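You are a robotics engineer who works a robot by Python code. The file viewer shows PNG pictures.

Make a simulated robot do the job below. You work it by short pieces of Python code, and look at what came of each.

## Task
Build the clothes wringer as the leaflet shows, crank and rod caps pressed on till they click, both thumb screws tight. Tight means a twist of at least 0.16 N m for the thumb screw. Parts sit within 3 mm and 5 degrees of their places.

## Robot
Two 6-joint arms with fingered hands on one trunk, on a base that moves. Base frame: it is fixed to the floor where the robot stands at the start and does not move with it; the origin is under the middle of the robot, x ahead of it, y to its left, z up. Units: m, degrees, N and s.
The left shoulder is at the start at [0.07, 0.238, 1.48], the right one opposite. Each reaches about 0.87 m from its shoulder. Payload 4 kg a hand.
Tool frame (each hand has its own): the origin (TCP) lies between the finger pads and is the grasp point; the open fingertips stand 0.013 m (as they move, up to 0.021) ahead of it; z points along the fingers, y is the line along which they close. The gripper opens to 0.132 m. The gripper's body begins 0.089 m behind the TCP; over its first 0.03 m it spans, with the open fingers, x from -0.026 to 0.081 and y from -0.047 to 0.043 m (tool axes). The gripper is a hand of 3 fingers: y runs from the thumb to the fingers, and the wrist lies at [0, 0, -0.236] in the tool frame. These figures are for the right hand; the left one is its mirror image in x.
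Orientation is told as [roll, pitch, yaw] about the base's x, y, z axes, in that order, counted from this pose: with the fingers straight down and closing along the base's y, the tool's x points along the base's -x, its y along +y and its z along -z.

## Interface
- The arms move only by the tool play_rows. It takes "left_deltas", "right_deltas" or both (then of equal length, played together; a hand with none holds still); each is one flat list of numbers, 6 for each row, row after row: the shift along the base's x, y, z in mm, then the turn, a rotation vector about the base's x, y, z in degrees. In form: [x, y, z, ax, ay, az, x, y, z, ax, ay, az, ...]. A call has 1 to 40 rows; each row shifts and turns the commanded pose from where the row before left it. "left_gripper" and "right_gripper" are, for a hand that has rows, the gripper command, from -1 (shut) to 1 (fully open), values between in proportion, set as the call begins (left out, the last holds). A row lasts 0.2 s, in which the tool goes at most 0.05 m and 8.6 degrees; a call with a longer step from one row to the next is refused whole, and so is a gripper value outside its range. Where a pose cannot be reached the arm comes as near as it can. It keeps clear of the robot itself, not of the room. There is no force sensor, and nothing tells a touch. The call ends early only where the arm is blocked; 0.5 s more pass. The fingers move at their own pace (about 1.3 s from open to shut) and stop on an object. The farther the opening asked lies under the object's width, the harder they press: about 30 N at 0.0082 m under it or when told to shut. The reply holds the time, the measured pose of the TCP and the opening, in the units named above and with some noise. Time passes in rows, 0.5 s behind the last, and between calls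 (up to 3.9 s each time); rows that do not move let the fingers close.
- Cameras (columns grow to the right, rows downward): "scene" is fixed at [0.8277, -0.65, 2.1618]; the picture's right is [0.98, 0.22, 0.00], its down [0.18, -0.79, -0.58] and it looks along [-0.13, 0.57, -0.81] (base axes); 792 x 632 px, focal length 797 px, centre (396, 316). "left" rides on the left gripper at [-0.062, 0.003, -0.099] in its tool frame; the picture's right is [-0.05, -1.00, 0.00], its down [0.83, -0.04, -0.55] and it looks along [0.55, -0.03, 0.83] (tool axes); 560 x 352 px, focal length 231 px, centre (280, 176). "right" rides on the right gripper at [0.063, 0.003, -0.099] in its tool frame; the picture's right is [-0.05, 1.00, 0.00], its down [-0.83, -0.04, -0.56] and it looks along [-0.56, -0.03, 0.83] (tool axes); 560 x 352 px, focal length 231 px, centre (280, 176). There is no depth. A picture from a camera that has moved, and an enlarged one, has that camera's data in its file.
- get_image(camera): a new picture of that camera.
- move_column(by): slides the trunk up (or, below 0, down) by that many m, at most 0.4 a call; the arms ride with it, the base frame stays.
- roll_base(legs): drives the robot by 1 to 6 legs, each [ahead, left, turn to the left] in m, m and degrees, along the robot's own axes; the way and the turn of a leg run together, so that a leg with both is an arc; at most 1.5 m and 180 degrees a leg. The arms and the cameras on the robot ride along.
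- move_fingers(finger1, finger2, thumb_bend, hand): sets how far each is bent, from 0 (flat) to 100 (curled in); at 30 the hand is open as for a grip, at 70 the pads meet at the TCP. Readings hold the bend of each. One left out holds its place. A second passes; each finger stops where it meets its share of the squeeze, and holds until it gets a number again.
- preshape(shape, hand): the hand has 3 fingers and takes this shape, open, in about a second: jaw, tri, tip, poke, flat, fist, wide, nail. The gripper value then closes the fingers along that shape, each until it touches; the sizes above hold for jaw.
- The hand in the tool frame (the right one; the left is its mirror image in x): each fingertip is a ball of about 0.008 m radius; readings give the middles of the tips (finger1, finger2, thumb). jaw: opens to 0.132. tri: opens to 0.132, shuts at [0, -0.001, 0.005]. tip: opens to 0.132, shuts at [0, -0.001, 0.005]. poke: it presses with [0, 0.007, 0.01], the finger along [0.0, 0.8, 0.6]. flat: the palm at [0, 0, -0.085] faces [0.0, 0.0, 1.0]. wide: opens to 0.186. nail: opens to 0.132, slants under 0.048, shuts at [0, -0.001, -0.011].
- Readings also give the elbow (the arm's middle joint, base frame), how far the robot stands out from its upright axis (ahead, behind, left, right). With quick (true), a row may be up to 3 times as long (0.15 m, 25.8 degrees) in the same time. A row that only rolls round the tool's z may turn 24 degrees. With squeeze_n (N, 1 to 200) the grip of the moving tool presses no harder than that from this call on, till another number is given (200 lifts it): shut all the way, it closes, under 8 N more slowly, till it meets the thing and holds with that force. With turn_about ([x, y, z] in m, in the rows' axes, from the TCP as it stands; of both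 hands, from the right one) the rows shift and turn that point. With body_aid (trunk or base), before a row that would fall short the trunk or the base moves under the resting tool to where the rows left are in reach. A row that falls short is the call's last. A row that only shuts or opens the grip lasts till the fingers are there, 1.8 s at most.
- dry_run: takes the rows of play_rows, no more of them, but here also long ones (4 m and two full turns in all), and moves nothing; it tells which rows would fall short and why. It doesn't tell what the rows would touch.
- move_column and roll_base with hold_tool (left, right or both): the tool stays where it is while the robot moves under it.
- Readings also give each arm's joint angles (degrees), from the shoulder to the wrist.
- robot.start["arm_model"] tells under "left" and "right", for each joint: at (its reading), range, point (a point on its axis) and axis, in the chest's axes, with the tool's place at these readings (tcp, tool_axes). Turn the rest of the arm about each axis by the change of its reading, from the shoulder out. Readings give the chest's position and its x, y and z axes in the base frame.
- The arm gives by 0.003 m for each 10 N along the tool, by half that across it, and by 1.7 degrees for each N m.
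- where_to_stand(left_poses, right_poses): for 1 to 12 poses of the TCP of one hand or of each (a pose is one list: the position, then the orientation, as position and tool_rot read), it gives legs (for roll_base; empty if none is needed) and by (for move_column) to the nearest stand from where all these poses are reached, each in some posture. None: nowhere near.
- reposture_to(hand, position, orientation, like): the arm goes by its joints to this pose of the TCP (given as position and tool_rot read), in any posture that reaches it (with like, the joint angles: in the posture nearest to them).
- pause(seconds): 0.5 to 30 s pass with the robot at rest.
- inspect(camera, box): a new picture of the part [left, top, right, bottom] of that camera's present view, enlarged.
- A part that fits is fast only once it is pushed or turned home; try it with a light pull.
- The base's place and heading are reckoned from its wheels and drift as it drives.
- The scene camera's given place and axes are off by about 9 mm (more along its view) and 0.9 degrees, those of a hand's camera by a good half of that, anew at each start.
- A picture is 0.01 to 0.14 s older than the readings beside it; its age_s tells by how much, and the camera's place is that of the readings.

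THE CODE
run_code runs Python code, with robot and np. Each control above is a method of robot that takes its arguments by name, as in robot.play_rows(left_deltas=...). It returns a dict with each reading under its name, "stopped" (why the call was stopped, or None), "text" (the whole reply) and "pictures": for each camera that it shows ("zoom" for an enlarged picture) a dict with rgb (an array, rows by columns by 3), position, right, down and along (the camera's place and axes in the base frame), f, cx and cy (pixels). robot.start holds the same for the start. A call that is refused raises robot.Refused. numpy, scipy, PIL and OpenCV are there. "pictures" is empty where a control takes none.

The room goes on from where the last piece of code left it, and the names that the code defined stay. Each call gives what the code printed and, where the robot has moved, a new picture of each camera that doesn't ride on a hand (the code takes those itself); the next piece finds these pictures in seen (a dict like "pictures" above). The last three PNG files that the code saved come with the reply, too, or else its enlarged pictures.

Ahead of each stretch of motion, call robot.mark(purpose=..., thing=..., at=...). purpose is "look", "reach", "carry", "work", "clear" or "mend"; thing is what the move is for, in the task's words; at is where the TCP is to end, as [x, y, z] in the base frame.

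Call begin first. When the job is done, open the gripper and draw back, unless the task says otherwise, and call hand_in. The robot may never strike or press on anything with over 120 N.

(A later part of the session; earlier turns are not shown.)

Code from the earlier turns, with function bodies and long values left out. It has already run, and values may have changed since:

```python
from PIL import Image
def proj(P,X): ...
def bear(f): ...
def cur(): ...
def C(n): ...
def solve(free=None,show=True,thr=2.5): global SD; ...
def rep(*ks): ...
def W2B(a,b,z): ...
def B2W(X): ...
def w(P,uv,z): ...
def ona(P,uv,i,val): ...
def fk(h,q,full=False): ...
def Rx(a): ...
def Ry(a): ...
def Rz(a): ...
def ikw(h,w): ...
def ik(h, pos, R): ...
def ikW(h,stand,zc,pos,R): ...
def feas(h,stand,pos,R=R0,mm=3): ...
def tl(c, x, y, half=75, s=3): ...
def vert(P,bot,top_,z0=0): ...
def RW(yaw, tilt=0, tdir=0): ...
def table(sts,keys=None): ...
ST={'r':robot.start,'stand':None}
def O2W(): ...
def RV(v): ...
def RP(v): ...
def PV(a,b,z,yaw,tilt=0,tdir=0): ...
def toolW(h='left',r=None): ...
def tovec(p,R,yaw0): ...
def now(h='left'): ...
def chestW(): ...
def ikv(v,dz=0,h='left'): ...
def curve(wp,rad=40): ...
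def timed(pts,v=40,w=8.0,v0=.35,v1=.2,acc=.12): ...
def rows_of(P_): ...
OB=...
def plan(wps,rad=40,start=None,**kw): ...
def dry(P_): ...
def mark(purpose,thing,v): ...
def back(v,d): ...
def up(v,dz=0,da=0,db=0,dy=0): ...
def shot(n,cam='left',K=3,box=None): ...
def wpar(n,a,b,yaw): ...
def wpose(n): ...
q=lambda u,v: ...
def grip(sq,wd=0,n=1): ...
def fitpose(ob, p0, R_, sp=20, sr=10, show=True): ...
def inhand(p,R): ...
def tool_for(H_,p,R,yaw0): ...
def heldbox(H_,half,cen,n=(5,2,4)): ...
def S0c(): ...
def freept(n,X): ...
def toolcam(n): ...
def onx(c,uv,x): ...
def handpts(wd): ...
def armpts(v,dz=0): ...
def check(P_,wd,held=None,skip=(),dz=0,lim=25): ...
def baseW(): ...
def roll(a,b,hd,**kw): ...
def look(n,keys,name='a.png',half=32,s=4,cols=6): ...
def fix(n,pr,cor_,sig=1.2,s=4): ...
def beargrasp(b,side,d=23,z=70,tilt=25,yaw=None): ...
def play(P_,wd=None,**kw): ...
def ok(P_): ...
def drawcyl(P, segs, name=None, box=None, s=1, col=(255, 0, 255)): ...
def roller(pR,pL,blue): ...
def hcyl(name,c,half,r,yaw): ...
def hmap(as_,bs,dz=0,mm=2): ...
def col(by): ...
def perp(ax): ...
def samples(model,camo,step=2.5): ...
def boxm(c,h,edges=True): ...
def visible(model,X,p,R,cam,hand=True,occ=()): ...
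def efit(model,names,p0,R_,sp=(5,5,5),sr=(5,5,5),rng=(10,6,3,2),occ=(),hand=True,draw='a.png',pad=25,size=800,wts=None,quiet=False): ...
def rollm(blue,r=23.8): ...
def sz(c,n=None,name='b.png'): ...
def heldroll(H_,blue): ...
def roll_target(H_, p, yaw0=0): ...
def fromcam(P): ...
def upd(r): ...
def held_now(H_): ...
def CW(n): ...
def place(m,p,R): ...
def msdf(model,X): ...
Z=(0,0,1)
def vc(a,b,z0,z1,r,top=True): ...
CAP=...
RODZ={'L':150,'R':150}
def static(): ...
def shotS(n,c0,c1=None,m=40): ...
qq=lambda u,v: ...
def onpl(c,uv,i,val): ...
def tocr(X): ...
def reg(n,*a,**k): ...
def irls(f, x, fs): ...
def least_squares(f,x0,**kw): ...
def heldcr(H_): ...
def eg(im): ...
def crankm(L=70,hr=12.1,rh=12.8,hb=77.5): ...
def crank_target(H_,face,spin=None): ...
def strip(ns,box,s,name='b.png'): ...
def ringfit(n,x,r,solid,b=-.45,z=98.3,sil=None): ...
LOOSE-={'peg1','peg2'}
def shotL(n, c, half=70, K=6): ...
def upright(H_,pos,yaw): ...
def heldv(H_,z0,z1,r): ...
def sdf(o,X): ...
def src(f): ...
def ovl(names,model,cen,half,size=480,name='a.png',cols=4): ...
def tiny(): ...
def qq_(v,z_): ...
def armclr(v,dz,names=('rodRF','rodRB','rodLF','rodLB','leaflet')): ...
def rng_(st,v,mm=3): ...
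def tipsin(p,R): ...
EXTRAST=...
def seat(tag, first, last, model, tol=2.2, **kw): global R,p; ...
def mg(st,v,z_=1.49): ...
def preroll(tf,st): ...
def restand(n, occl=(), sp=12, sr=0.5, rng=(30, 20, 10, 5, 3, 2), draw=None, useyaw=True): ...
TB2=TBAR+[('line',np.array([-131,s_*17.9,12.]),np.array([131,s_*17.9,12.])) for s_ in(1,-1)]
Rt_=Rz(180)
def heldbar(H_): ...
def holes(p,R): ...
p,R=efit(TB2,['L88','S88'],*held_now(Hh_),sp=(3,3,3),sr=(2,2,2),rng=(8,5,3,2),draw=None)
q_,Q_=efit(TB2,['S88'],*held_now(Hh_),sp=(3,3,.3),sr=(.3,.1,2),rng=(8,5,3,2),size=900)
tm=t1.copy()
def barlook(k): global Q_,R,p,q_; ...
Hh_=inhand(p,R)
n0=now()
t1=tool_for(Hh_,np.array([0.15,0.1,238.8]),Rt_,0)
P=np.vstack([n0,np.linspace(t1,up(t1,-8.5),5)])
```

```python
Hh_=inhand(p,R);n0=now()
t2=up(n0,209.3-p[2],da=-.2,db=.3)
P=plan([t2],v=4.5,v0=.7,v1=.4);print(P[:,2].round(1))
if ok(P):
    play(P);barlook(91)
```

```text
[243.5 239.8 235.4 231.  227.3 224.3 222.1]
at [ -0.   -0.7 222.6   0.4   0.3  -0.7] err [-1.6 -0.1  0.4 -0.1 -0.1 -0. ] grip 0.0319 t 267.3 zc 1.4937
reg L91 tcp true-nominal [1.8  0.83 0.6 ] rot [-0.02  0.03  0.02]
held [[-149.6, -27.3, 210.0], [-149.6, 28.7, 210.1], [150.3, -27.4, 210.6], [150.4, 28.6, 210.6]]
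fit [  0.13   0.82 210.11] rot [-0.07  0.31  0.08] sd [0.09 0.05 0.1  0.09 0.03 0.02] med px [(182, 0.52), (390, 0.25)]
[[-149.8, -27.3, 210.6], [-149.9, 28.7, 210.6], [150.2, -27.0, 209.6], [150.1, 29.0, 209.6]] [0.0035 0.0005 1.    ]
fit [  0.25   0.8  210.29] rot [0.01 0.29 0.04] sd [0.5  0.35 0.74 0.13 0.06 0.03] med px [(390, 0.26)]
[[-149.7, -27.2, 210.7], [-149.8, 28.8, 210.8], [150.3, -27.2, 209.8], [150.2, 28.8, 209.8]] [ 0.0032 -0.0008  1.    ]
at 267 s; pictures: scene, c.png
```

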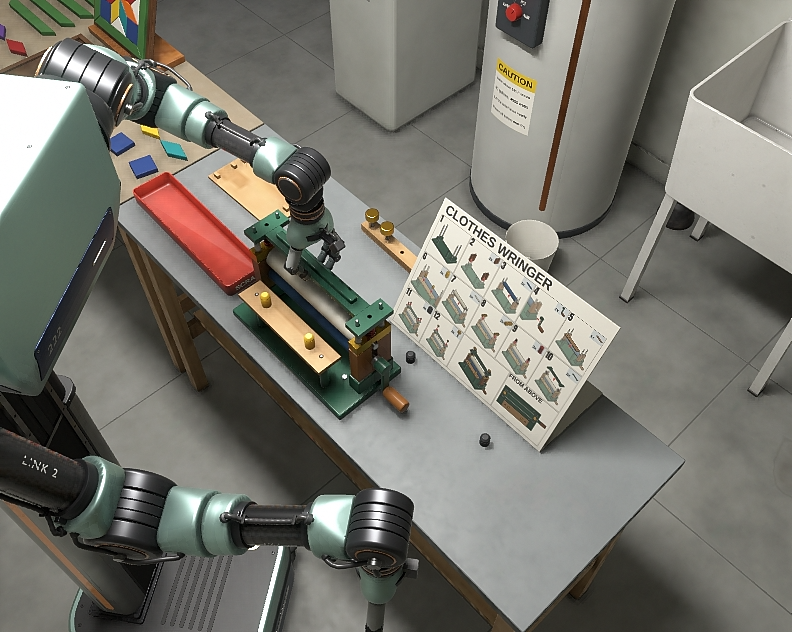

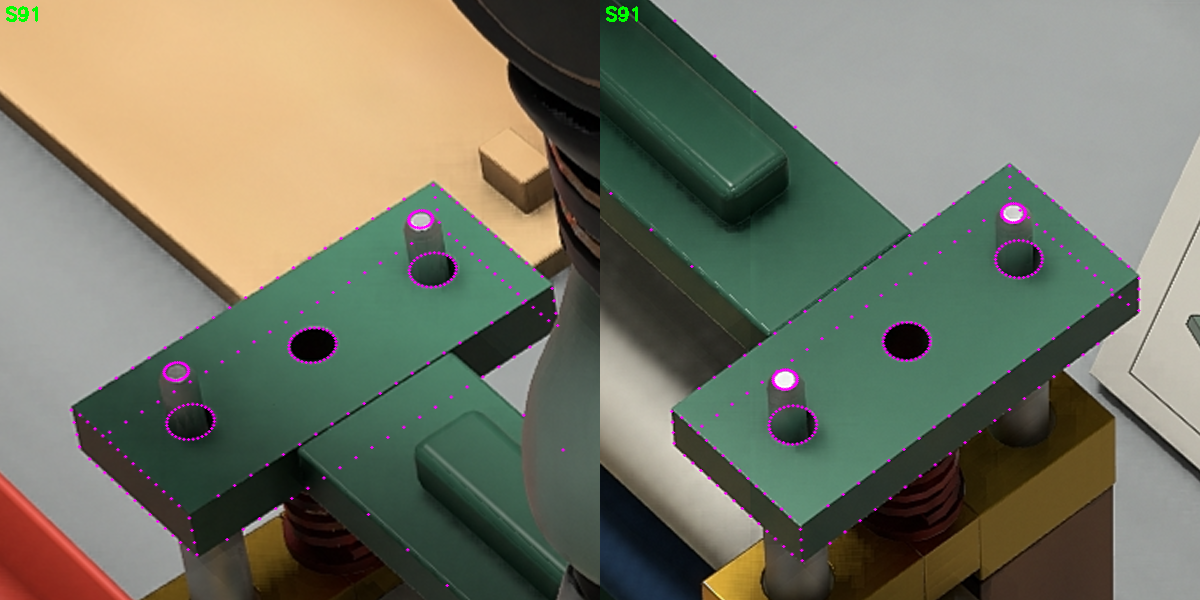

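```python
pbar=np.array([0.1,.7,210.]);
OB['barW']=((0,0,216),(132,18,6),0);OB['barRib']=((0,0,226),(112,8,5),0);OB['barL']=((-150,0,216),(18,42,6),0);OB['barR']=((150,0,216),(18,42,6),0)
zc=ST['r']['chest position'][2]
def clr(v,wd,dz=0,skip=()):
    H_=handpts(wd);A_=armpts(v,dz);X=np.vstack([H_[:,:3]@RP(v).T+v[:3],A_[:,:3]]);rr=np.r_[H_[:,3],A_[:,3]]
    d={n:(sdf(o,X)-rr) for n,o in OB.items() if n not in skip and n!='table'};n=min(d,key=lambda k:d[k].min());i=d[n].argmin()
    return round(float(d[n].min())),n,('arm' if i>=len(H_) else int(i))
c3=cur()['cap3']*1000;c4=cur()['cap4']*1000;print(c3,c4,CAP)
for z_ in (zc,1.46):
  for yaw in (35,50,65,80):
    for tilt,td in ((0,0),(6,135),(6,180),(6,225)):
        g_=PV(c3[0],c3[1],15.5,yaw,tilt,td);q=qq_(g_,z_)
        if q and q[1]>0: print(round(z_,2),yaw,tilt,td,q[1],clr(g_,34,z_-zc,('cap3',)))
tiny()
```

```text
[163.9979  93.9828] [395.197   67.9602] [('cyl', (0, 0, 0), (0, 0, 18.5), 10), ('circ', (0, 0, 0), (0, 0, 1), 10), ('circ', (0, 0, 18.5), (0, 0, 1), 10), ('scyl', (0, 0, 18.5), (0, 0, 22), 5.5), ('circ', (0, 0, 22), (0, 0, 1), 5.5)]
1.49 35 6 180 5 (3, 'leaflet', 12)
1.49 35 6 225 11 (-11, 'barR', 44)
1.49 50 6 180 5 (3, 'barR', 44)
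1.49 50 6 225 11 (-11, 'barR', 44)
1.49 65 6 180 5 (3, 'barR', 44)
1.49 65 6 225 11 (-11, 'barR', 44)
1.49 80 6 180 5 (3, 'barR', 44)
1.49 80 6 225 11 (-11, 'barR', 44)
1.46 35 0 0 16 (1, 'rodRB', 'arm')
1.46 35 6 135 14 (2, 'leaflet', 12)
1.46 35 6 180 21 (3, 'leaflet', 12)
1.46 35 6 225 25 (-11, 'barR', 44)
1.46 50 0 0 16 (1, 'rodRB', 'arm')
1.46 50 6 135 14 (4, 'leaflet', 12)
1.46 50 6 180 21 (3, 'barR', 44)
1.46 50 6 225 25 (-11, 'barR', 44)
1.46 65 0 0 16 (1, 'rodRB', 'arm')
1.46 65 6 135 14 (7, 'leaflet', 12)
1.46 65 6 180 21 (3, 'barR', 44)
1.46 65 6 225 25 (-11, 'barR', 44)
1.46 80 0 0 16 (1, 'rodRB', 'arm')
1.46 80 6 135 14 (7, 'leaflet', 46)
1.46 80 6 180 21 (3, 'barR', 44)
1.46 80 6 225 25 (-11, 'barR', 44)
at 267 s; pictures: a.png
```

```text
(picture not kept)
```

```python
res=[]
for z_ in (zc,1.47,1.44):
  for yaw in (45,60,75,90):
    for tilt,td in [(0,0)]+[(t,d) for t in (4,8,12) for d in range(0,210,30)]:
        g_=PV(c3[0],c3[1],15.5,yaw,tilt,td);q=qq_(g_,z_)
        if q and q[1]>3: res.append((clr(g_,32,z_-zc,('cap3',)),round(z_,2),yaw,tilt,td,q[1]))
res.sort(key=lambda r:-r[0][0])
for r_ in res[:14]: print(r_)
print([r_ for r_ in res if r_[1]>1.48][:5])
c2=cur()['cap2']*1000
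res=[]
for yaw in (-90,-60,-30,0,30,60,90):
    for tilt,td in [(0,0),(6,225),(6,180),(6,135)]:
        g_=PV(c2[0],c2[1],15.5,yaw,tilt,td);q=qq_(g_,zc)
        if q and q[1]>3: res.append((clr(g_,32,0,('cap2',)),yaw,tilt,td,q[1]))
res.sort(key=lambda r:-r[0][0]);print(res[:10])
for z_ in (1.33,1.31,1.29,1.27):
    for tilt,td in ((6,225),(8,225),(8,270),(8,250)):
        g_=PV(c4[0],c4[1],15.5,10,tilt,td);q=qq_(g_,z_)
        if q: print(z_,tilt,td,q[1],clr(g_,34,z_-zc,('cap4',)),armclr(g_,z_-zc,('barR','rodRF','pegR')))
tiny()
```

```text
((9, 'leaflet', 46), 1.47, 75, 4, 120, 8)
((9, 'bR', 47), 1.47, 75, 4, 150, 12)
((9, 'leaflet', 46), 1.47, 75, 8, 150, 12)
((9, 'rodRB', 'arm'), 1.44, 75, 4, 120, 21)
((9, 'leaflet', 46), 1.44, 75, 8, 150, 24)
((8, 'leaflet', 46), 1.47, 75, 4, 90, 4)
((8, 'leaflet', 46), 1.47, 90, 4, 120, 8)
((8, 'bR', 47), 1.47, 90, 4, 150, 12)
((8, 'rodRB', 'arm'), 1.44, 75, 4, 90, 18)
((8, 'leaflet', 46), 1.44, 90, 4, 120, 21)
((7, 'leaflet', 12), 1.47, 60, 4, 90, 4)
((7, 'leaflet', 46), 1.47, 90, 4, 90, 4)
((7, 'leaflet', 12), 1.44, 60, 4, 90, 18)
((7, 'leaflet', 12), 1.44, 60, 8, 30, 9)
[((4, 'leaflet', 12), 1.49, 45, 12, 180, 10), ((4, 'barR', 44), 1.49, 60, 12, 180, 10), ((4, 'barR', 44), 1.49, 75, 12, 180, 10), ((4, 'barR', 44), 1.49, 90, 12, 180, 10), ((3, 'barR', 44), 1.49, 45, 8, 180, 7)]
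[((22, 'leaflet', 24), 90, 6, 180, 25), ((22, 'leaflet', 24), 90, 6, 135, 19), ((21, 'leaflet', 24), 90, 0, 0, 23), ((19, 'leaflet', 46), 60, 6, 180, 25), ((17, 'plate', 26), 30, 6, 135, 19), ((15, 'plate', 26), 30, 6, 180, 25), ((15, 'barRib', 'arm'), 60, 6, 225, 29), ((15, 'barRib', 'arm'), 90, 6, 225, 29), ((14, 'plate', 26), 30, 0, 0, 23), ((14, 'leaflet', 46), 60, 0, 0, 23)]
1.33 6 225 -14 (27, 'leaflet', 12) {'rodRF': 76}
1.33 8 225 -1 (27, 'leaflet', 12) {'barR': 59, 'rodRF': 55}
1.33 8 250 -10 (28, 'leaflet', 12) {'barR': 78, 'rodRF': 73}
1.31 6 225 2 (27, 'leaflet', 12) {'barR': 50, 'rodRF': 47}
1.31 8 225 8 (27, 'leaflet', 12) {'barR': 40, 'rodRF': 38}
1.31 8 270 -7 (27, 'leaflet', 12) {'barR': 71, 'rodRF': 69}
1.31 8 250 3 (28, 'leaflet', 12) {'barR': 52, 'rodRF': 51}
1.29 6 225 9 (27, 'leaflet', 12) {'barR': 33, 'rodRF': 32}
1.29 8 225 14 (25, 'barR', 'arm') {'barR': 25, 'rodRF': 26}
1.29 8 270 4 (27, 'leaflet', 12) {'barR': 49, 'rodRF': 47}
1.29 8 250 10 (28, 'leaflet', 12) {'barR': 36, 'rodRF': 38}
1.27 6 225 15 (19, 'barR', 'arm') {'barR': 19, 'rodRF': 21}
1.27 8 225 18 (14, 'barR', 'arm') {'barR': 14, 'rodRF': 19, 'pegR': 77}
1.27 8 270 10 (27, 'leaflet', 12) {'barR': 35, 'rodRF': 34}
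1.27 8 250 16 (24, 'barR', 'arm') {'barR': 24, 'rodRF': 28}
at 267 s; pictures: a.png
```

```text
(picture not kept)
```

```python
n0=now();dcol=1.465-zc
gC=PV(c3[0],c3[1],15.5,75,6,150);gC[:2]-=RP(gC)[:2,2]*5;gC[:2]-=RP(gC)[:2,1]*1.2
preC=up(gC,36,db=3);hi=up(preC,-dcol*1000)
P=np.vstack([n0,plan([up(n0,42),PV(60,75,262,32,3,150),PV(140,112,200,68,6,150),up(hi,40,db=8),hi],start=n0,rad=35,v0=.3)]);print(P.round(0))
check(P[1:4],52);check(P[3:],34);print(ok(P));check(np.linspace(preC,gC,4),32,dz=dcol,skip=('table',))
for yaw in (75,90,100):
    t=PV(150,28,258,yaw,6,yaw+75);print(yaw,qq_(t,1.493),qq_(up(t,10),1.493))
tiny()
```

```text
[[  2.   0. 223.   0.   0.  -1.]
 [  2.   0. 223.   0.   0.  -1.]
 [  2.   1. 239.   1.   0.  -1.]
 [  9.   9. 260.   4.  -0.  -0.]
 [ 22.  26. 264.  11.  -1.   0.]
 [ 36.  44. 263.  19.  -1.   1.]
 [ 50.  62. 262.  27.  -2.   1.]
 [ 66.  76. 256.  34.  -3.   2.]
 [ 83.  86. 244.  42.  -3.   2.]
 [100.  94. 231.  50.  -4.   2.]
 [117. 102. 217.  58.  -4.   3.]
 [136. 108. 198.  66.  -5.   3.]
 [151. 109. 164.  71.  -5.   3.]
 [160. 106. 134.  74.  -5.   3.]
 [164. 102. 109.  75.  -5.   3.]
 [165.  99.  91.  75.  -5.   3.]
 [165.  97.  80.  75.  -5.   3.]]
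rows 2 clear {'barW': (7, 0.3, 24), 'barRib': (16, 1.3, 24)} | joint margin 21.3 at 2 [-24.  56. 123.  49. -86.  83.] q7 [74, 77, 83]
rows 13 clear {'barW': (24, 0.0, 24), 'barRib': (16, 0.0, 24), 'barR': (15, 13.0, 48), 'rodRB': (23, 13.0, 47), 'brR': (24, 13.0, 47)} | joint margin 18.2 at 5 [  0.  37. 101.  41. -97. 101.] q7 [83, 110, 116]
True
rows 3 clear {'bR': (11, 3.0, 47), 'rodRB': (15, 3.0, 'arm'), 'cap3': (6, 2.7, 24), 'brR': (12, 2.7, 48), 'leaflet': (10, 3.0, 12), 'barR': (14, 3.0, 44), 'plate': (25, 3.0, 0)} | joint margin 14.3 at 3 [ 22.  14.  43.  21. -65. 113.] q7 [116, 114, 113]
75 ([5.0, 22.0, 106.0, 28.0, -106.0, 135.0], 9) ([5.0, 22.0, 107.0, 29.0, -108.0, 135.0], 7)
90 ([4.0, 22.0, 107.0, 27.0, -105.0, 150.0], 10) ([4.0, 22.0, 108.0, 28.0, -107.0, 151.0], 8)
100 ([3.0, 21.0, 108.0, 26.0, -105.0, 160.0], 10) ([4.0, 22.0, 109.0, 27.0, -106.0, 160.0], 9)
at 267 s; pictures: scene, a.png
```

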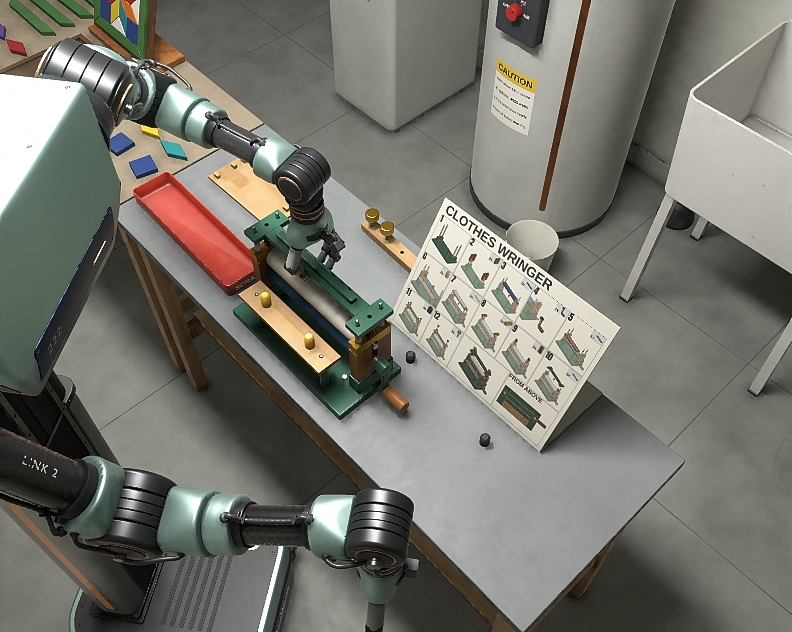

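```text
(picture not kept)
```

```python
dcol=1.478-zc;hi=up(preC,-dcol*1000)
P=np.vstack([n0,plan([up(n0,45),PV(60,75,264,32,3,150),PV(140,112,200,68,6,150),up(hi,40,db=8),hi],start=n0,rad=30,v0=.3)])
check(P[3:],34);check(np.linspace(preC,gC,4),32,dz=dcol,skip=('table',))
if ok(P):
    mark('clear','top bar',P[3]);play(P[:4],wd=52)
    mark('reach','rod cap',gC);play(P[3:],wd=34);col(dcol)
    shot('L92');shotS('S92',(164,94,10),m=25)
    RODZ.update(L=224,R=224)
    reg('L92',[],draw=None)
    p,R=efit(CAP,['L92','S92'],[c3[0],c3[1],0],np.eye(3),sp=(3,3,.3),sr=(.2,.2,.1),rng=(8,5,3,2),size=400,pad=50);print(p,now())
    sz((150,60,150),name='b.png')
```

```text
rows 14 clear {'barRib': (19, 0.0, 24), 'barR': (17, 13.7, 48), 'rodRB': (23, 14.0, 47), 'brR': (17, 14.0, 47)} | joint margin 18.2 at 6 [  2.  35.  98.  39. -97. 104.] q7 [83, 108, 115]
rows 3 clear {'bR': (11, 3.0, 47), 'rodRB': (17, 3.0, 'arm'), 'cap3': (6, 2.7, 24), 'brR': (12, 2.7, 48), 'leaflet': (10, 3.0, 12), 'barR': (14, 3.0, 44), 'plate': (25, 3.0, 0)} | joint margin 7.7 at 3 [ 24.  14.  36.  21. -61. 111.] q7 [115, 113, 111]
at [  7.9   4.8 258.7   2.9   0.4  -0.8] err [ 1.8 -0.9 -2.6  0.2  0.2 -0.3] grip 0.0518 t 269.2 zc 1.4938
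at [165.1  97.2  66.1  74.9  -5.    3.3] err [ 0.4  0.3 -1.1 -0.1  0.2  0.3] grip 0.034 t 273.0 zc 1.4934
col -0.0157 [165.8  97.7  50.7  75.   -5.1   3.2] zc 1.4782 t 273.9
reg L92 tcp true-nominal [-0.55 -0.46 -0.31] rot [ 0.01 -0.   -0.02]
fit [164.09  94.12  -0.05] rot [ 0.25 -0.46  0.  ] sd [0.11 0.12 0.11 0.35 0.33 0.33] med px [(88, 0.48), (86, 0.48)]
[164.0917  94.118   -0.0482] [165.2406  97.2418  50.3452  74.9312  -5.1093   3.2342]
at 274 s; pictures: scene, a.png, b.png
```

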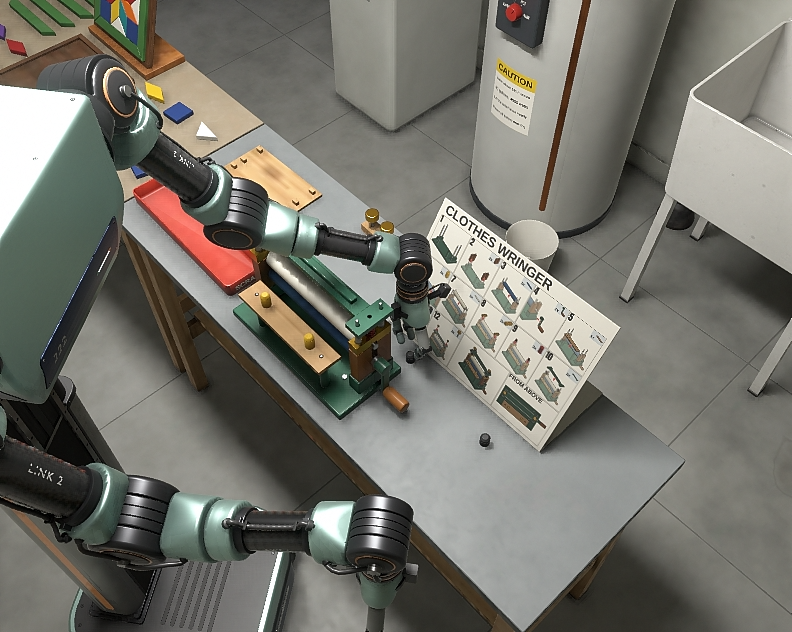

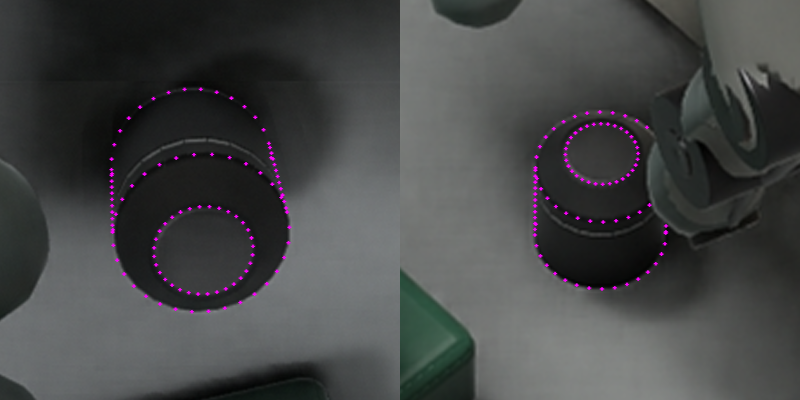

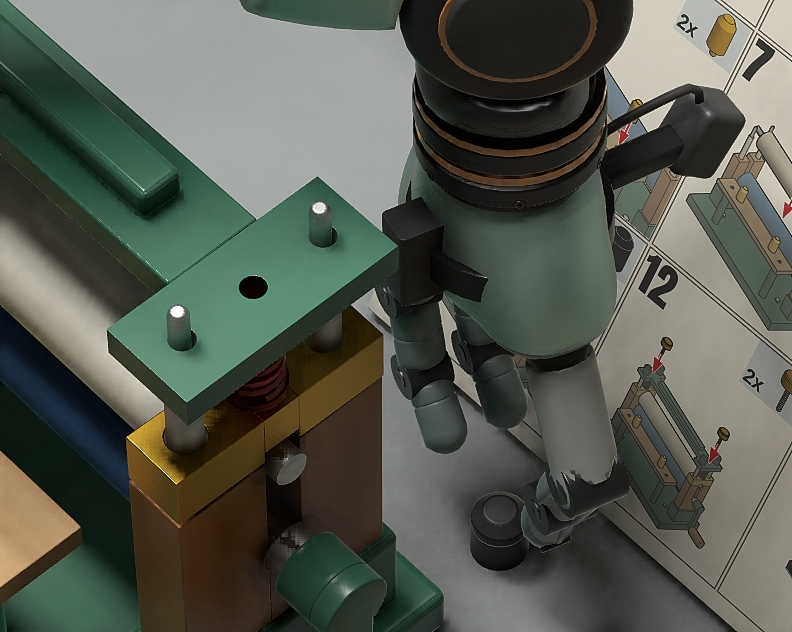

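```python
CAP2=CAP+[('circ',(0,0,15.3),(0,0,1),10)]
def capgrip(k,name,g_,sq=28):
    global p,R,Hh_
    pc_=p.copy();g_=g_.copy();g_[:2]=p[:2]-RP(g_)[:2,2]*5-RP(g_)[:2,1]*1.2
    P=plan([up(g_,17),g_],v=11,v0=.5,v1=.25,rad=5)
    if not ok(P): return False
    play(P)
    shot('L%da'%k);reg('L%da'%k,[],draw=None)
    p,R=efit(CAP,['L%da'%k],pc_,np.eye(3),sp=(3,3,.3),sr=(.2,.2,.1),rng=(8,5,3,2),draw=None);T_=tipsin(p,R);h=inhand(p+[0,0,10],R)[0];print('open',h.round(1),T_.tolist())
    if abs(h[0])>2.5 or T_[:,2].mean()>14: tiny();return False
    grip(sq);LOOSE.discard(name);OB.pop(name,None)
    shot('L%d'%k);shotS('S%d'%k,p+[0,0,10],m=25);reg('L%d'%k,place(CAP,p,R),draw=None)
    p,R=efit(CAP,['L%d'%k,'S%d'%k],p,R,sp=(3,3,1),sr=(3,3,.1),rng=(8,5,3,2),size=450,pad=60);Hh_=inhand(p,R);print(Hh_[0],R[:,2],tipsin(p,R).tolist());return True
capgrip(93,'cap3',gC)
```

```text
at [166.2  93.3  14.2  75.1  -5.1   3.2] err [ 1.4 -0.8 -1.3  0.1  0.1  0.2] grip 0.034 t 275.4 zc 1.4782
reg L93a tcp true-nominal [-0.9   0.73  1.3 ] rot [ 0.01 -0.   -0.04]
fit [164.02  93.93  -0.44] rot [-0.5  -0.05  0.  ] sd [0.08 0.2  0.29 0.33 0.28 0.33] med px [(98, 0.46)]
open [0.2 1.8 5.7] [[-18.6, 17.5, 8.5], [-25.4, -4.9, 9.3], [26.1, -6.7, 14.1]]
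grip 0.0105 [67.0, 68.0, 67.0] [[-0.0116, 0.0143, 0.0044], [0.0122, 0.0119, 0.005], [-0.0002, -0.012, 0.0033]] t 277.1 [165.7  93.4  14.2  75.1  -5.1   3.2]
reg L93 tcp true-nominal [-0.87  0.95  1.  ] rot [-0.    0.01 -0.01]
fit [163.74  94.39   1.35] rot [ 0.7   1.29 -0.  ] sd [0.15 0.2  0.18 0.67 0.54 0.33] med px [(31, 0.52), (27, 1.03)]
[-0.1849  2.4974 13.6934] [ 0.0216 -0.0034  0.9998] [[-9.4, 14.6, 7.5], [-13.2, -9.1, 7.8], [12.8, -3.0, 12.1]]
at 277 s; pictures: scene, a.png
```

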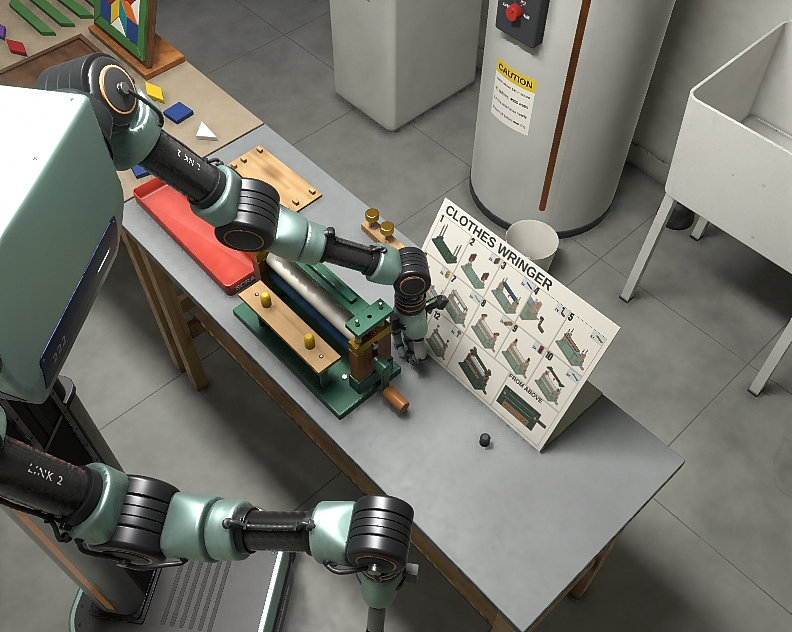

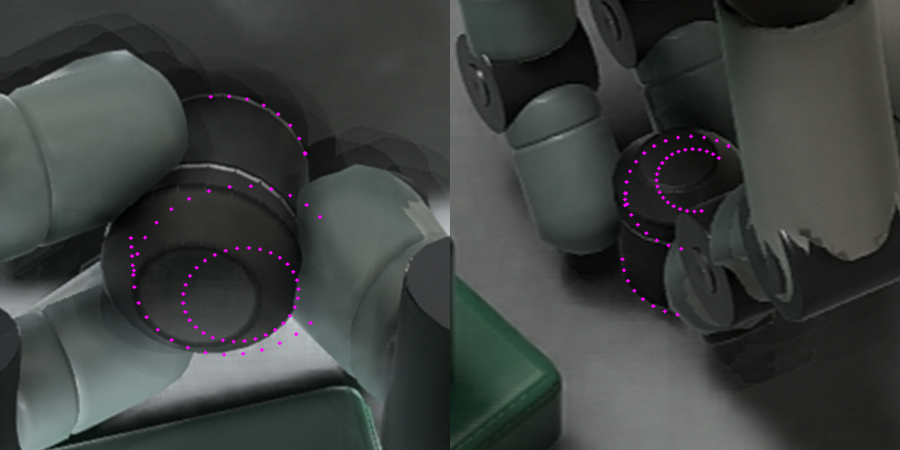

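```python
ty=RP(now())[:,1];R0_=RV(np.cross([0,0,1],ty)*9)
p,R=efit(CAP2,['L93','S93'],np.array([163.8,94.4,1.3]),R0_,sp=(3,3,2),sr=(6,6,.1),rng=(8,5,3,2),size=500,pad=60);Hh_=inhand(p,R);print(Hh_[0],R[:,2],np.degrees(np.arccos(R[2,2])),Hh_[1][:,2],tipsin(p,R).tolist())
for yaw in (30,50,75,100): t=upright(Hh_,np.array([150,28,241]),yaw);print(t.round(1),qq_(t,1.478),qq_(t,1.493))
```

```text
fit [163.9   94.71   1.54] rot [ 0.07 -0.85 -0.  ] sd [0.2  0.2  0.13 0.52 0.59 0.33] med px [(67, 0.69), (48, 0.98)]
[-0.5274  2.4039 13.5092] [-0.1652  0.0384  0.9855] 9.766521779130978 [ 0.0362  0.07   -0.9969] [[-8.0, 13.9, 9.5], [-11.7, -9.7, 9.6], [14.6, -3.8, 9.2]]
[151.6  25.1 254.3  30.    3.8  -2.4] ([9.0, 13.0, 108.0, 10.0, -118.0, 84.0], -3) ([8.0, 13.0, 106.0, 9.0, -115.0, 84.0], 0)
[152.5  25.8 254.3  50.    4.4  -1. ] ([10.0, 13.0, 106.0, 11.0, -119.0, 104.0], -4) ([9.0, 13.0, 105.0, 10.0, -116.0, 104.0], -1)
[153.2  27.1 254.3  75.    4.4   1. ] ([11.0, 14.0, 105.0, 14.0, -119.0, 130.0], -4) ([10.0, 14.0, 103.0, 13.0, -117.0, 129.0], -2)
[153.3  28.5 254.3 100.    3.6   2.7] ([11.0, 16.0, 104.0, 18.0, -119.0, 156.0], -4) ([11.0, 15.0, 102.0, 17.0, -117.0, 155.0], -2)
at 277 s; pictures: a.png
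```

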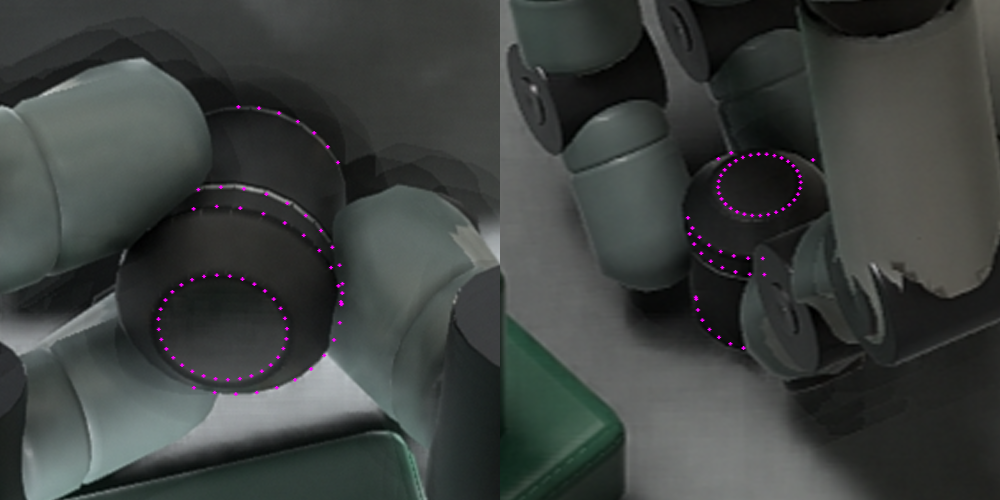

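```python
for yaw in (-90,-70,-40,-15,0,10):
    for b in (28,-28):
        t=upright(Hh_,np.array([150,b,241]),yaw);print(b,t.round(1),qq_(t,1.478)[1],qq_(t,1.493),qq_(up(t,8),1.493)[1])
print(robot.start['arm_model']['left'] if False else [ (j['range']) for j in robot.start['arm_model']['left']['joints']] if 'joints' in robot.start['arm_model']['left'] else robot.start['arm_model']['left'])
tiny()
```

```text
28 [146.7  28.  254.3 -90.   -4.   -2.1] 5 ([3.0, 20.0, 111.0, 22.0, -108.0, -30.0], 7) 6
-28 [146.7 -28.  254.3 -90.   -4.   -2.1] 1 ([-3.0, 11.0, 119.0, 13.0, -111.0, -32.0], 4) 3
28 [146.8  26.9 254.3 -70.   -3.1  -3.3] 4 ([3.0, 19.0, 111.0, 19.0, -108.0, -11.0], 7) 5
-28 [146.8 -29.1 254.3 -70.   -3.1  -3.3] 1 ([-3.0, 9.0, 119.0, 9.0, -112.0, -14.0], 3) 2
28 [147.8  25.5 254.3 -40.   -1.   -4.4] 2 ([4.0, 16.0, 111.0, 14.0, -110.0, 17.0], 5) 3
-28 [147.8 -30.5 254.3 -40.   -1.   -4.4] -1 ([-2.0, 6.0, 119.0, 3.0, -113.0, 14.0], 2) 0
28 [149.1  24.8 254.3 -15.    1.   -4.4] 0 ([5.0, 14.0, 110.0, 11.0, -112.0, 40.0], 3) 1
-28 [149.1 -31.2 254.3 -15.    1.   -4.4] -2 ([-1.0, 4.0, 117.0, -0.0, -115.0, 37.0], 0) -1
28 [150.   24.7 254.3   0.    2.1  -4. ] -1 ([6.0, 13.0, 109.0, 9.0, -113.0, 54.0], 2) 0
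-28 [150.  -31.3 254.3   0.    2.1  -4. ] -4 ([0.0, 3.0, 116.0, -1.0, -116.0, 51.0], -1) -2
28 [150.5  24.7 254.3  10.    2.7  -3.6] -2 ([7.0, 13.0, 108.0, 9.0, -114.0, 64.0], 1) -1
-28 [150.5 -31.3 254.3  10.    2.7  -3.6] -4 ([1.0, 3.0, 116.0, -2.0, -116.0, 61.0], -1) -3
{'at': [13.49, -10.62, 0.0, 92.48, -10.74, -105.83, 89.53], 'range': [[-66.0, 170.0], [-23.0, 147.0], [0.0, 0.0], [2.0, 144.0], [-164.0, 164.0], [-115.0, 115.0], [-172.0, 172.0]], 'point': [[0.0662, 0.168, 0.0006], [0.0662, 0.2378, 0.0006], [0.0885, 0.22, -0.0913], [0.1696, 0.1787, -0.2985], [0.2748, 0.174, -0.2988], [0.4809, 0.1757, -0.2395], [0.4811, 0.1757, -0.2945]], 'axis': [[0.0, -1.0, 0.0001], [0.9718, 0.0, 0.2357], [0.0, 0.0, 0.0], [-0.0434, -0.9829, 0.1791], [-0.9609, -0.008, -0.2768], [0.0083, -1.0, 0.0], [-0.0041, 0.0, 1.0]], 'slides': [False, False, False, False, False, False, False], 'tcp': [0.4818, 0.1757, -0.4758], 'tool_axes': [[-1.0, 0.0, -0.0041], [0.0, 1.0, 0.0], [0.0041, 0.0, -1.0]]}
at 277 s; pictures: a.png
```

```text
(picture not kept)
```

```python
EXTRAST[:]=[e for e in EXTRAST]+place(TB2,pbar,Rz(180))
EXTRAST+=[('circ',(a,b,236.5),Z,2.2) for a in(150,-150) for b in(28,-28)]
held=heldv(Hh_,0,22,10);zc=ST['r']['chest position'][2];dcol=1.494-zc
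tRB=np.array([150,28,241.]);t1=upright(Hh_,tRB,-80);n1=up(now(),dcol*1000)
P=plan([up(n1,45,db=8),PV(168,118,150,45,5,180),PV(160,105,235,-10,7,220),PV(150,50,268,-62,7,220),up(t1,10,db=2),t1],start=n1,rad=25,v1=.3);print(P.round(0));check(P,14,held,dz=dcol,skip=('table',));tiny()
```

```text
[[165.  94.  31.  75.  -5.   3.]
 [165.  98.  49.  75.  -5.   3.]
 [165. 103.  77.  73.  -5.   3.]
 [166. 107. 100.  66.  -5.   2.]
 [167. 111. 119.  58.  -5.   1.]
 [167. 115. 138.  50.  -5.   1.]
 [167. 117. 153.  42.  -5.  -0.]
 [166. 115. 167.  34.  -5.  -1.]
 [165. 114. 179.  26.  -5.  -2.]
 [164. 112. 191.  19.  -5.  -2.]
 [163. 110. 203.  11.  -5.  -3.]
 [162. 108. 215.   3.  -5.  -3.]
 [161. 106. 227.  -5.  -5.  -4.]
 [159. 101. 235. -13.  -5.  -4.]
 [158.  94. 242. -21.  -5.  -4.]
 [156.  85. 247. -28.  -5.  -4.]
 [155.  77. 252. -36.  -5.  -4.]
 [153.  69. 257. -44.  -5.  -4.]
 [152.  60. 262. -52.  -5.  -4.]
 [150.  52. 265. -60.  -5.  -4.]
 [149.  44. 267. -67.  -5.  -4.]
 [148.  37. 266. -73.  -4.  -3.]
 [147.  32. 263. -77.  -4.  -3.]
 [147.  27. 254. -80.  -4.  -3.]]
rows 23 clear {'plate': (23, 0.0, 0), 'bR': (12, 0.0, 47), 'leaflet': (18, 0.0, 46), 'rodRB': (0, 23.0, 49), 'brR': (12, 0.0, 47), 'barR': (15, 23.0, 49), 'barW': (19, 23.0, 24), 'barRib': (24, 23.0, 24)} | joint margin 7.4 at 0 [ 24.  14.  36.  21. -61. 111.] q7 [111, 48, -22]
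at 277 s; pictures: a.png
```

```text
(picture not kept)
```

```python
def caplook(k,tip,fit=True,ref=None):
    global p,R
    shot('L%d'%k);shotS('S%d'%k,(tip[0],tip[1],235),m=25)
    reg('L%d'%k,place(CAP,*held_now(Hh_)));a,A=held_now(Hh_);print('held',(a-[tip[0],tip[1],0]).round(2),A[:,2].round(3))
    p,R=efit(CAP2,['L%d'%k,'S%d'%k],a,A,sp=(1,1,1),sr=(2,2,.1),rng=(4,3,2),draw=None);print('fit ',(p-[tip[0],tip[1],0]).round(2),R[:,2].round(3))
    m=place(CAP2,a,A)+[('circ',(tip[0],tip[1],236.5),Z,2.2),('circ',(tip[0]+pbar[0],tip[1]+pbar[1],222),Z,4.35),('circ',(tip[0]+pbar[0],pbar[1],222),Z,4.35)]
    ovl(['L%d'%k,'S%d'%k],m,a+[0,0,2],36,size=600)
mark('carry','rod cap',up(t1,-19));col(dcol)
t1=upright(Hh_,np.array([150,28,242.]),-80);n1=now()
P=plan([up(n1,45,db=8),PV(168,118,150,45,5,180),PV(160,105,235,-10,7,220),PV(150,50,269,-62,7,220),up(t1,10,db=1),t1],start=n1,rad=25,v1=.25)
if ok(P):
    play(P);caplook(94,(150,28))
    c=CW('L94');uv=proj(c,(held_now(Hh_)[0]+[0,0,12])[None])[0].astype(int);strip(['L93','L94'],[uv[0]-150,uv[1]-150,uv[0]+150,uv[1]+150],1.6,'b.png')
```

```text
col 0.0158 [165.   94.5  30.3  75.   -5.    3.3] zc 1.4933 t 278.0
at [146.4  24.7 255.5 -79.6  -3.5  -2.4] err [-0.3 -2.8  0.2  0.4  0.   0.4] grip 0.0105 t 283.0 zc 1.4931
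reg L94 tcp true-nominal [-0.66 -0.35  0.42] rot [ 0.02 -0.05 -0.24]
held [ -0.95  -3.22 242.64] [-0.     0.007  1.   ]
fit [149.26  24.68 242.4 ] rot [-0.92 -0.9   0.  ] sd [0.25 0.25 0.32 0.55 0.73 0.33] med px [(55, 0.76), (38, 0.47)]
fit  [ -0.74  -3.32 242.4 ] [-0.016  0.023  1.   ]
at 283 s; pictures: scene, a.png, b.png
```

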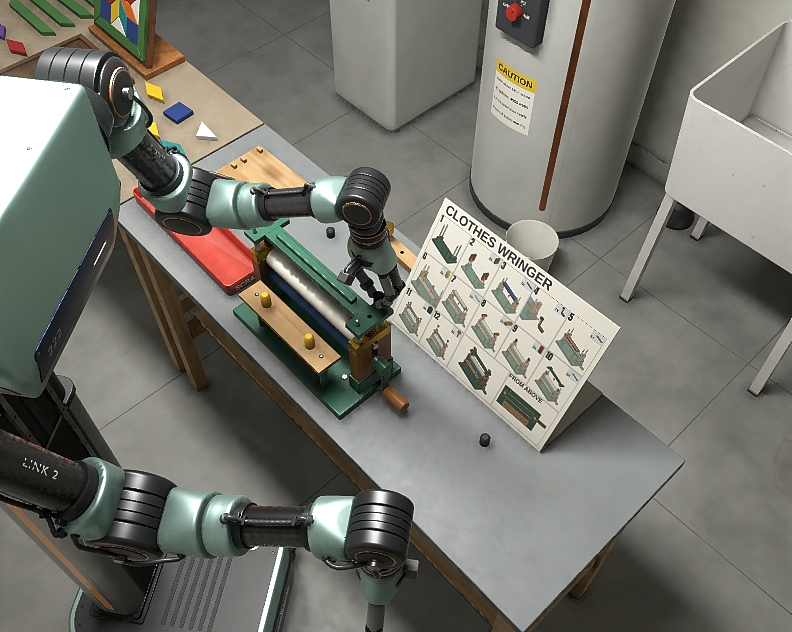

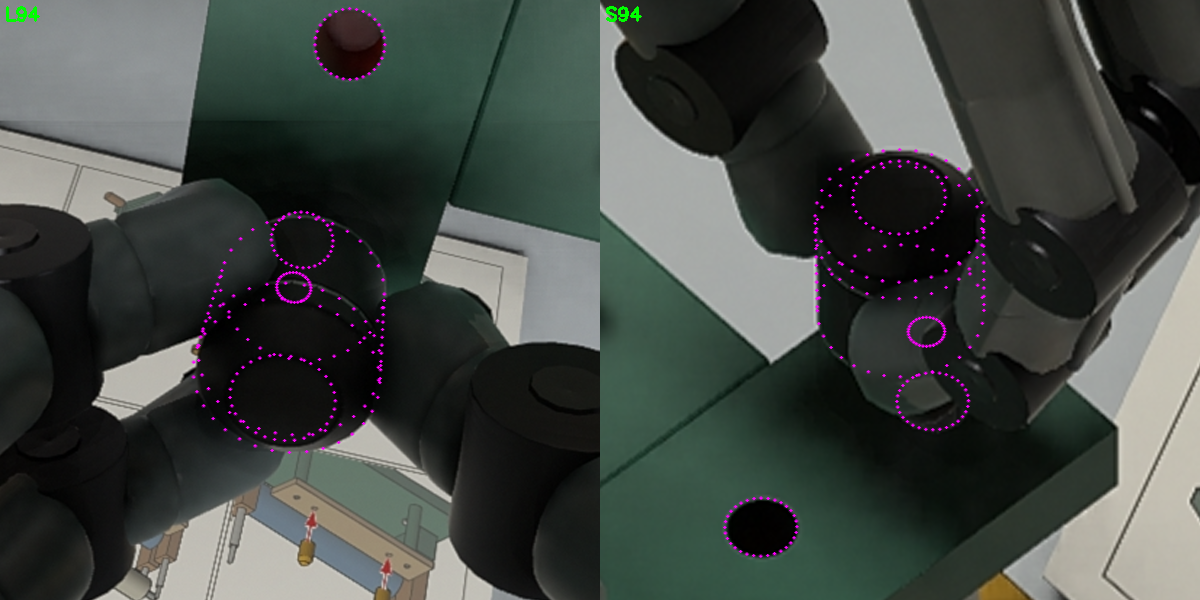

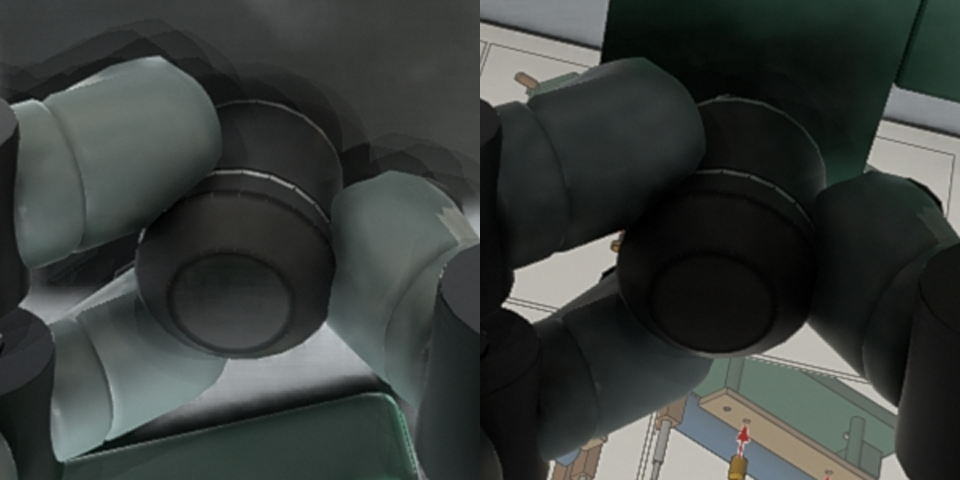

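```python
n0=now();P=np.vstack([n0,up(n0,-1.5,da=.5,db=2),up(n0,-3.5,da=.85,db=3.25)])
if ok(P): play(P);caplook(95,(150,28))
```

```text
at [149.1  29.  252.4 -79.5  -3.6  -2.5] err [ 2.5  1.4 -0.1  0.3  0.  -0.1] grip 0.0105 t 283.9 zc 1.493
reg L95 tcp true-nominal [-0.3  -0.26  0.23] rot [-0.05  0.05 -0.17]
held [  2.06   1.17 239.26] [0.001 0.006 1.   ]
fit [153.16  26.8  242.23] rot [-1.94 -2.71  0.  ] sd [0.34 0.27 0.33 0.54 0.91 0.33] med px [(61, 0.94), (48, 0.77)]
fit  [  3.16  -1.2  242.23] [-0.046  0.04   0.998]
at 284 s; pictures: scene, a.png
```

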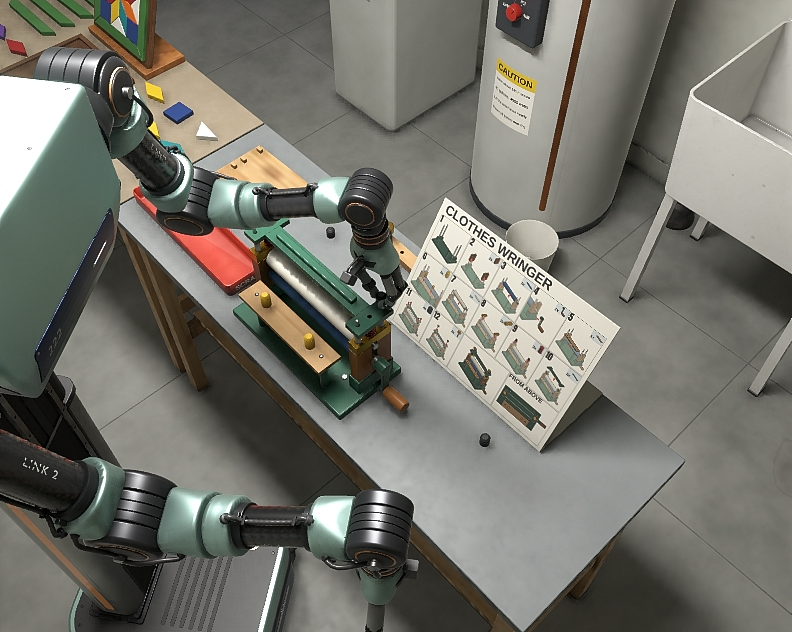

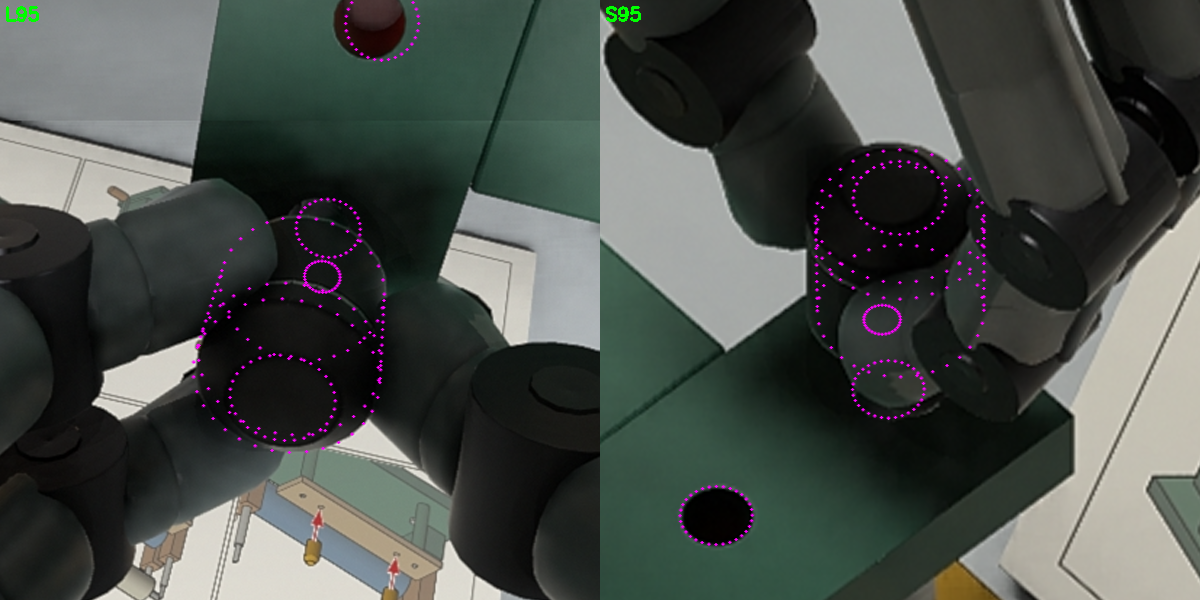

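```python
def capsee(k,tip):
    global p,R
    reg('L%d'%k,place(CAP,*held_now(Hh_)),rng=(22,14,8,4,2),sp=3);a,A=held_now(Hh_);print('held',(a-[tip[0],tip[1],0]).round(2),A[:,2].round(3))
    p,R=efit(CAP2,['L%d'%k,'S%d'%k],a,A,sp=(1,1,1),sr=(2,2,.1),rng=(4,3,2),draw=None,quiet=True);print('fit ',(p-[tip[0],tip[1],0]).round(2),R[:,2].round(3))
    m=place(CAP2,a,A)+[('circ',(tip[0],tip[1],236.5),Z,2.2),('circ',(tip[0]+pbar[0],tip[1]+pbar[1],222),Z,4.35),('circ',(tip[0]+pbar[0],pbar[1],222),Z,4.35)]+[e for e in place(TB2,pbar,Rz(180)) if e[0]=='line' and e[1][2]>215 and e[2][2]>215]
    ovl(['L%d'%k,'S%d'%k],m,a+[0,0,2],42,size=600)
def caplook(k,tip):
    shot('L%d'%k);shotS('S%d'%k,(tip[0],tip[1],235),m=28);capsee(k,tip)
capsee(95,(150,28))
```

```text
reg L95 tcp true-nominal [-1.77 -0.48  0.25] rot [-0.03 -0.08 -0.23]
held [  0.62   0.95 239.29] [-0.001  0.006  1.   ]
fit  [  0.63   0.42 239.29] [-0.008  0.038  0.999]
at 284 s; pictures: a.png
```

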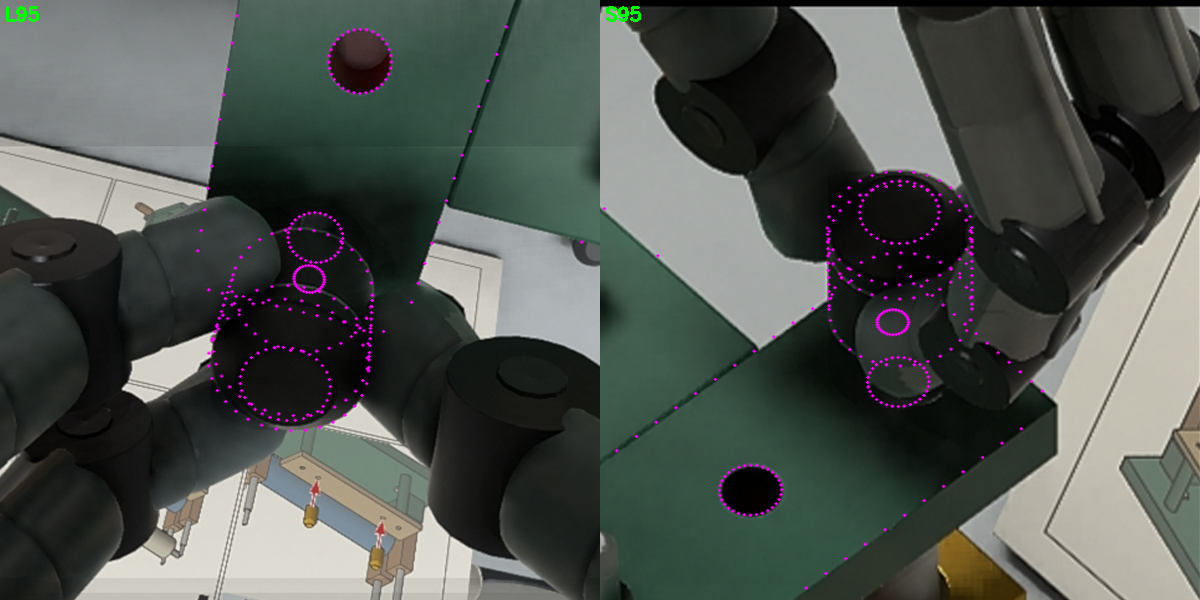

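```python
def capgo(k,tip,dz,da=0,db=0,step=2.3):
    n0=now();n=max(1,int(np.ceil(abs(dz)/step)));P=np.array([n0]+[up(n0,dz*i/n,da=da,db=db) for i in range(1,n+1)])
    if ok(P): play(P);caplook(k,tip)
capgo(96,(150,28),-7.5,-.4,-.5)
```

```text
at [147.9  28.9 245.4 -79.6  -3.6  -2.4] err [1.  0.9 0.3 0.1 0.1 0. ] grip 0.0098 t 284.8 zc 1.493
reg L96 tcp true-nominal [-1.03 -1.52  0.07] rot [-0.03 -0.05 -0.18]
held [  0.22  -0.16 232.16] [-0.001  0.007  1.   ]
fit  [  0.06  -0.6  232.54] [-0.02   0.012  1.   ]
at 285 s; pictures: scene, a.png
```

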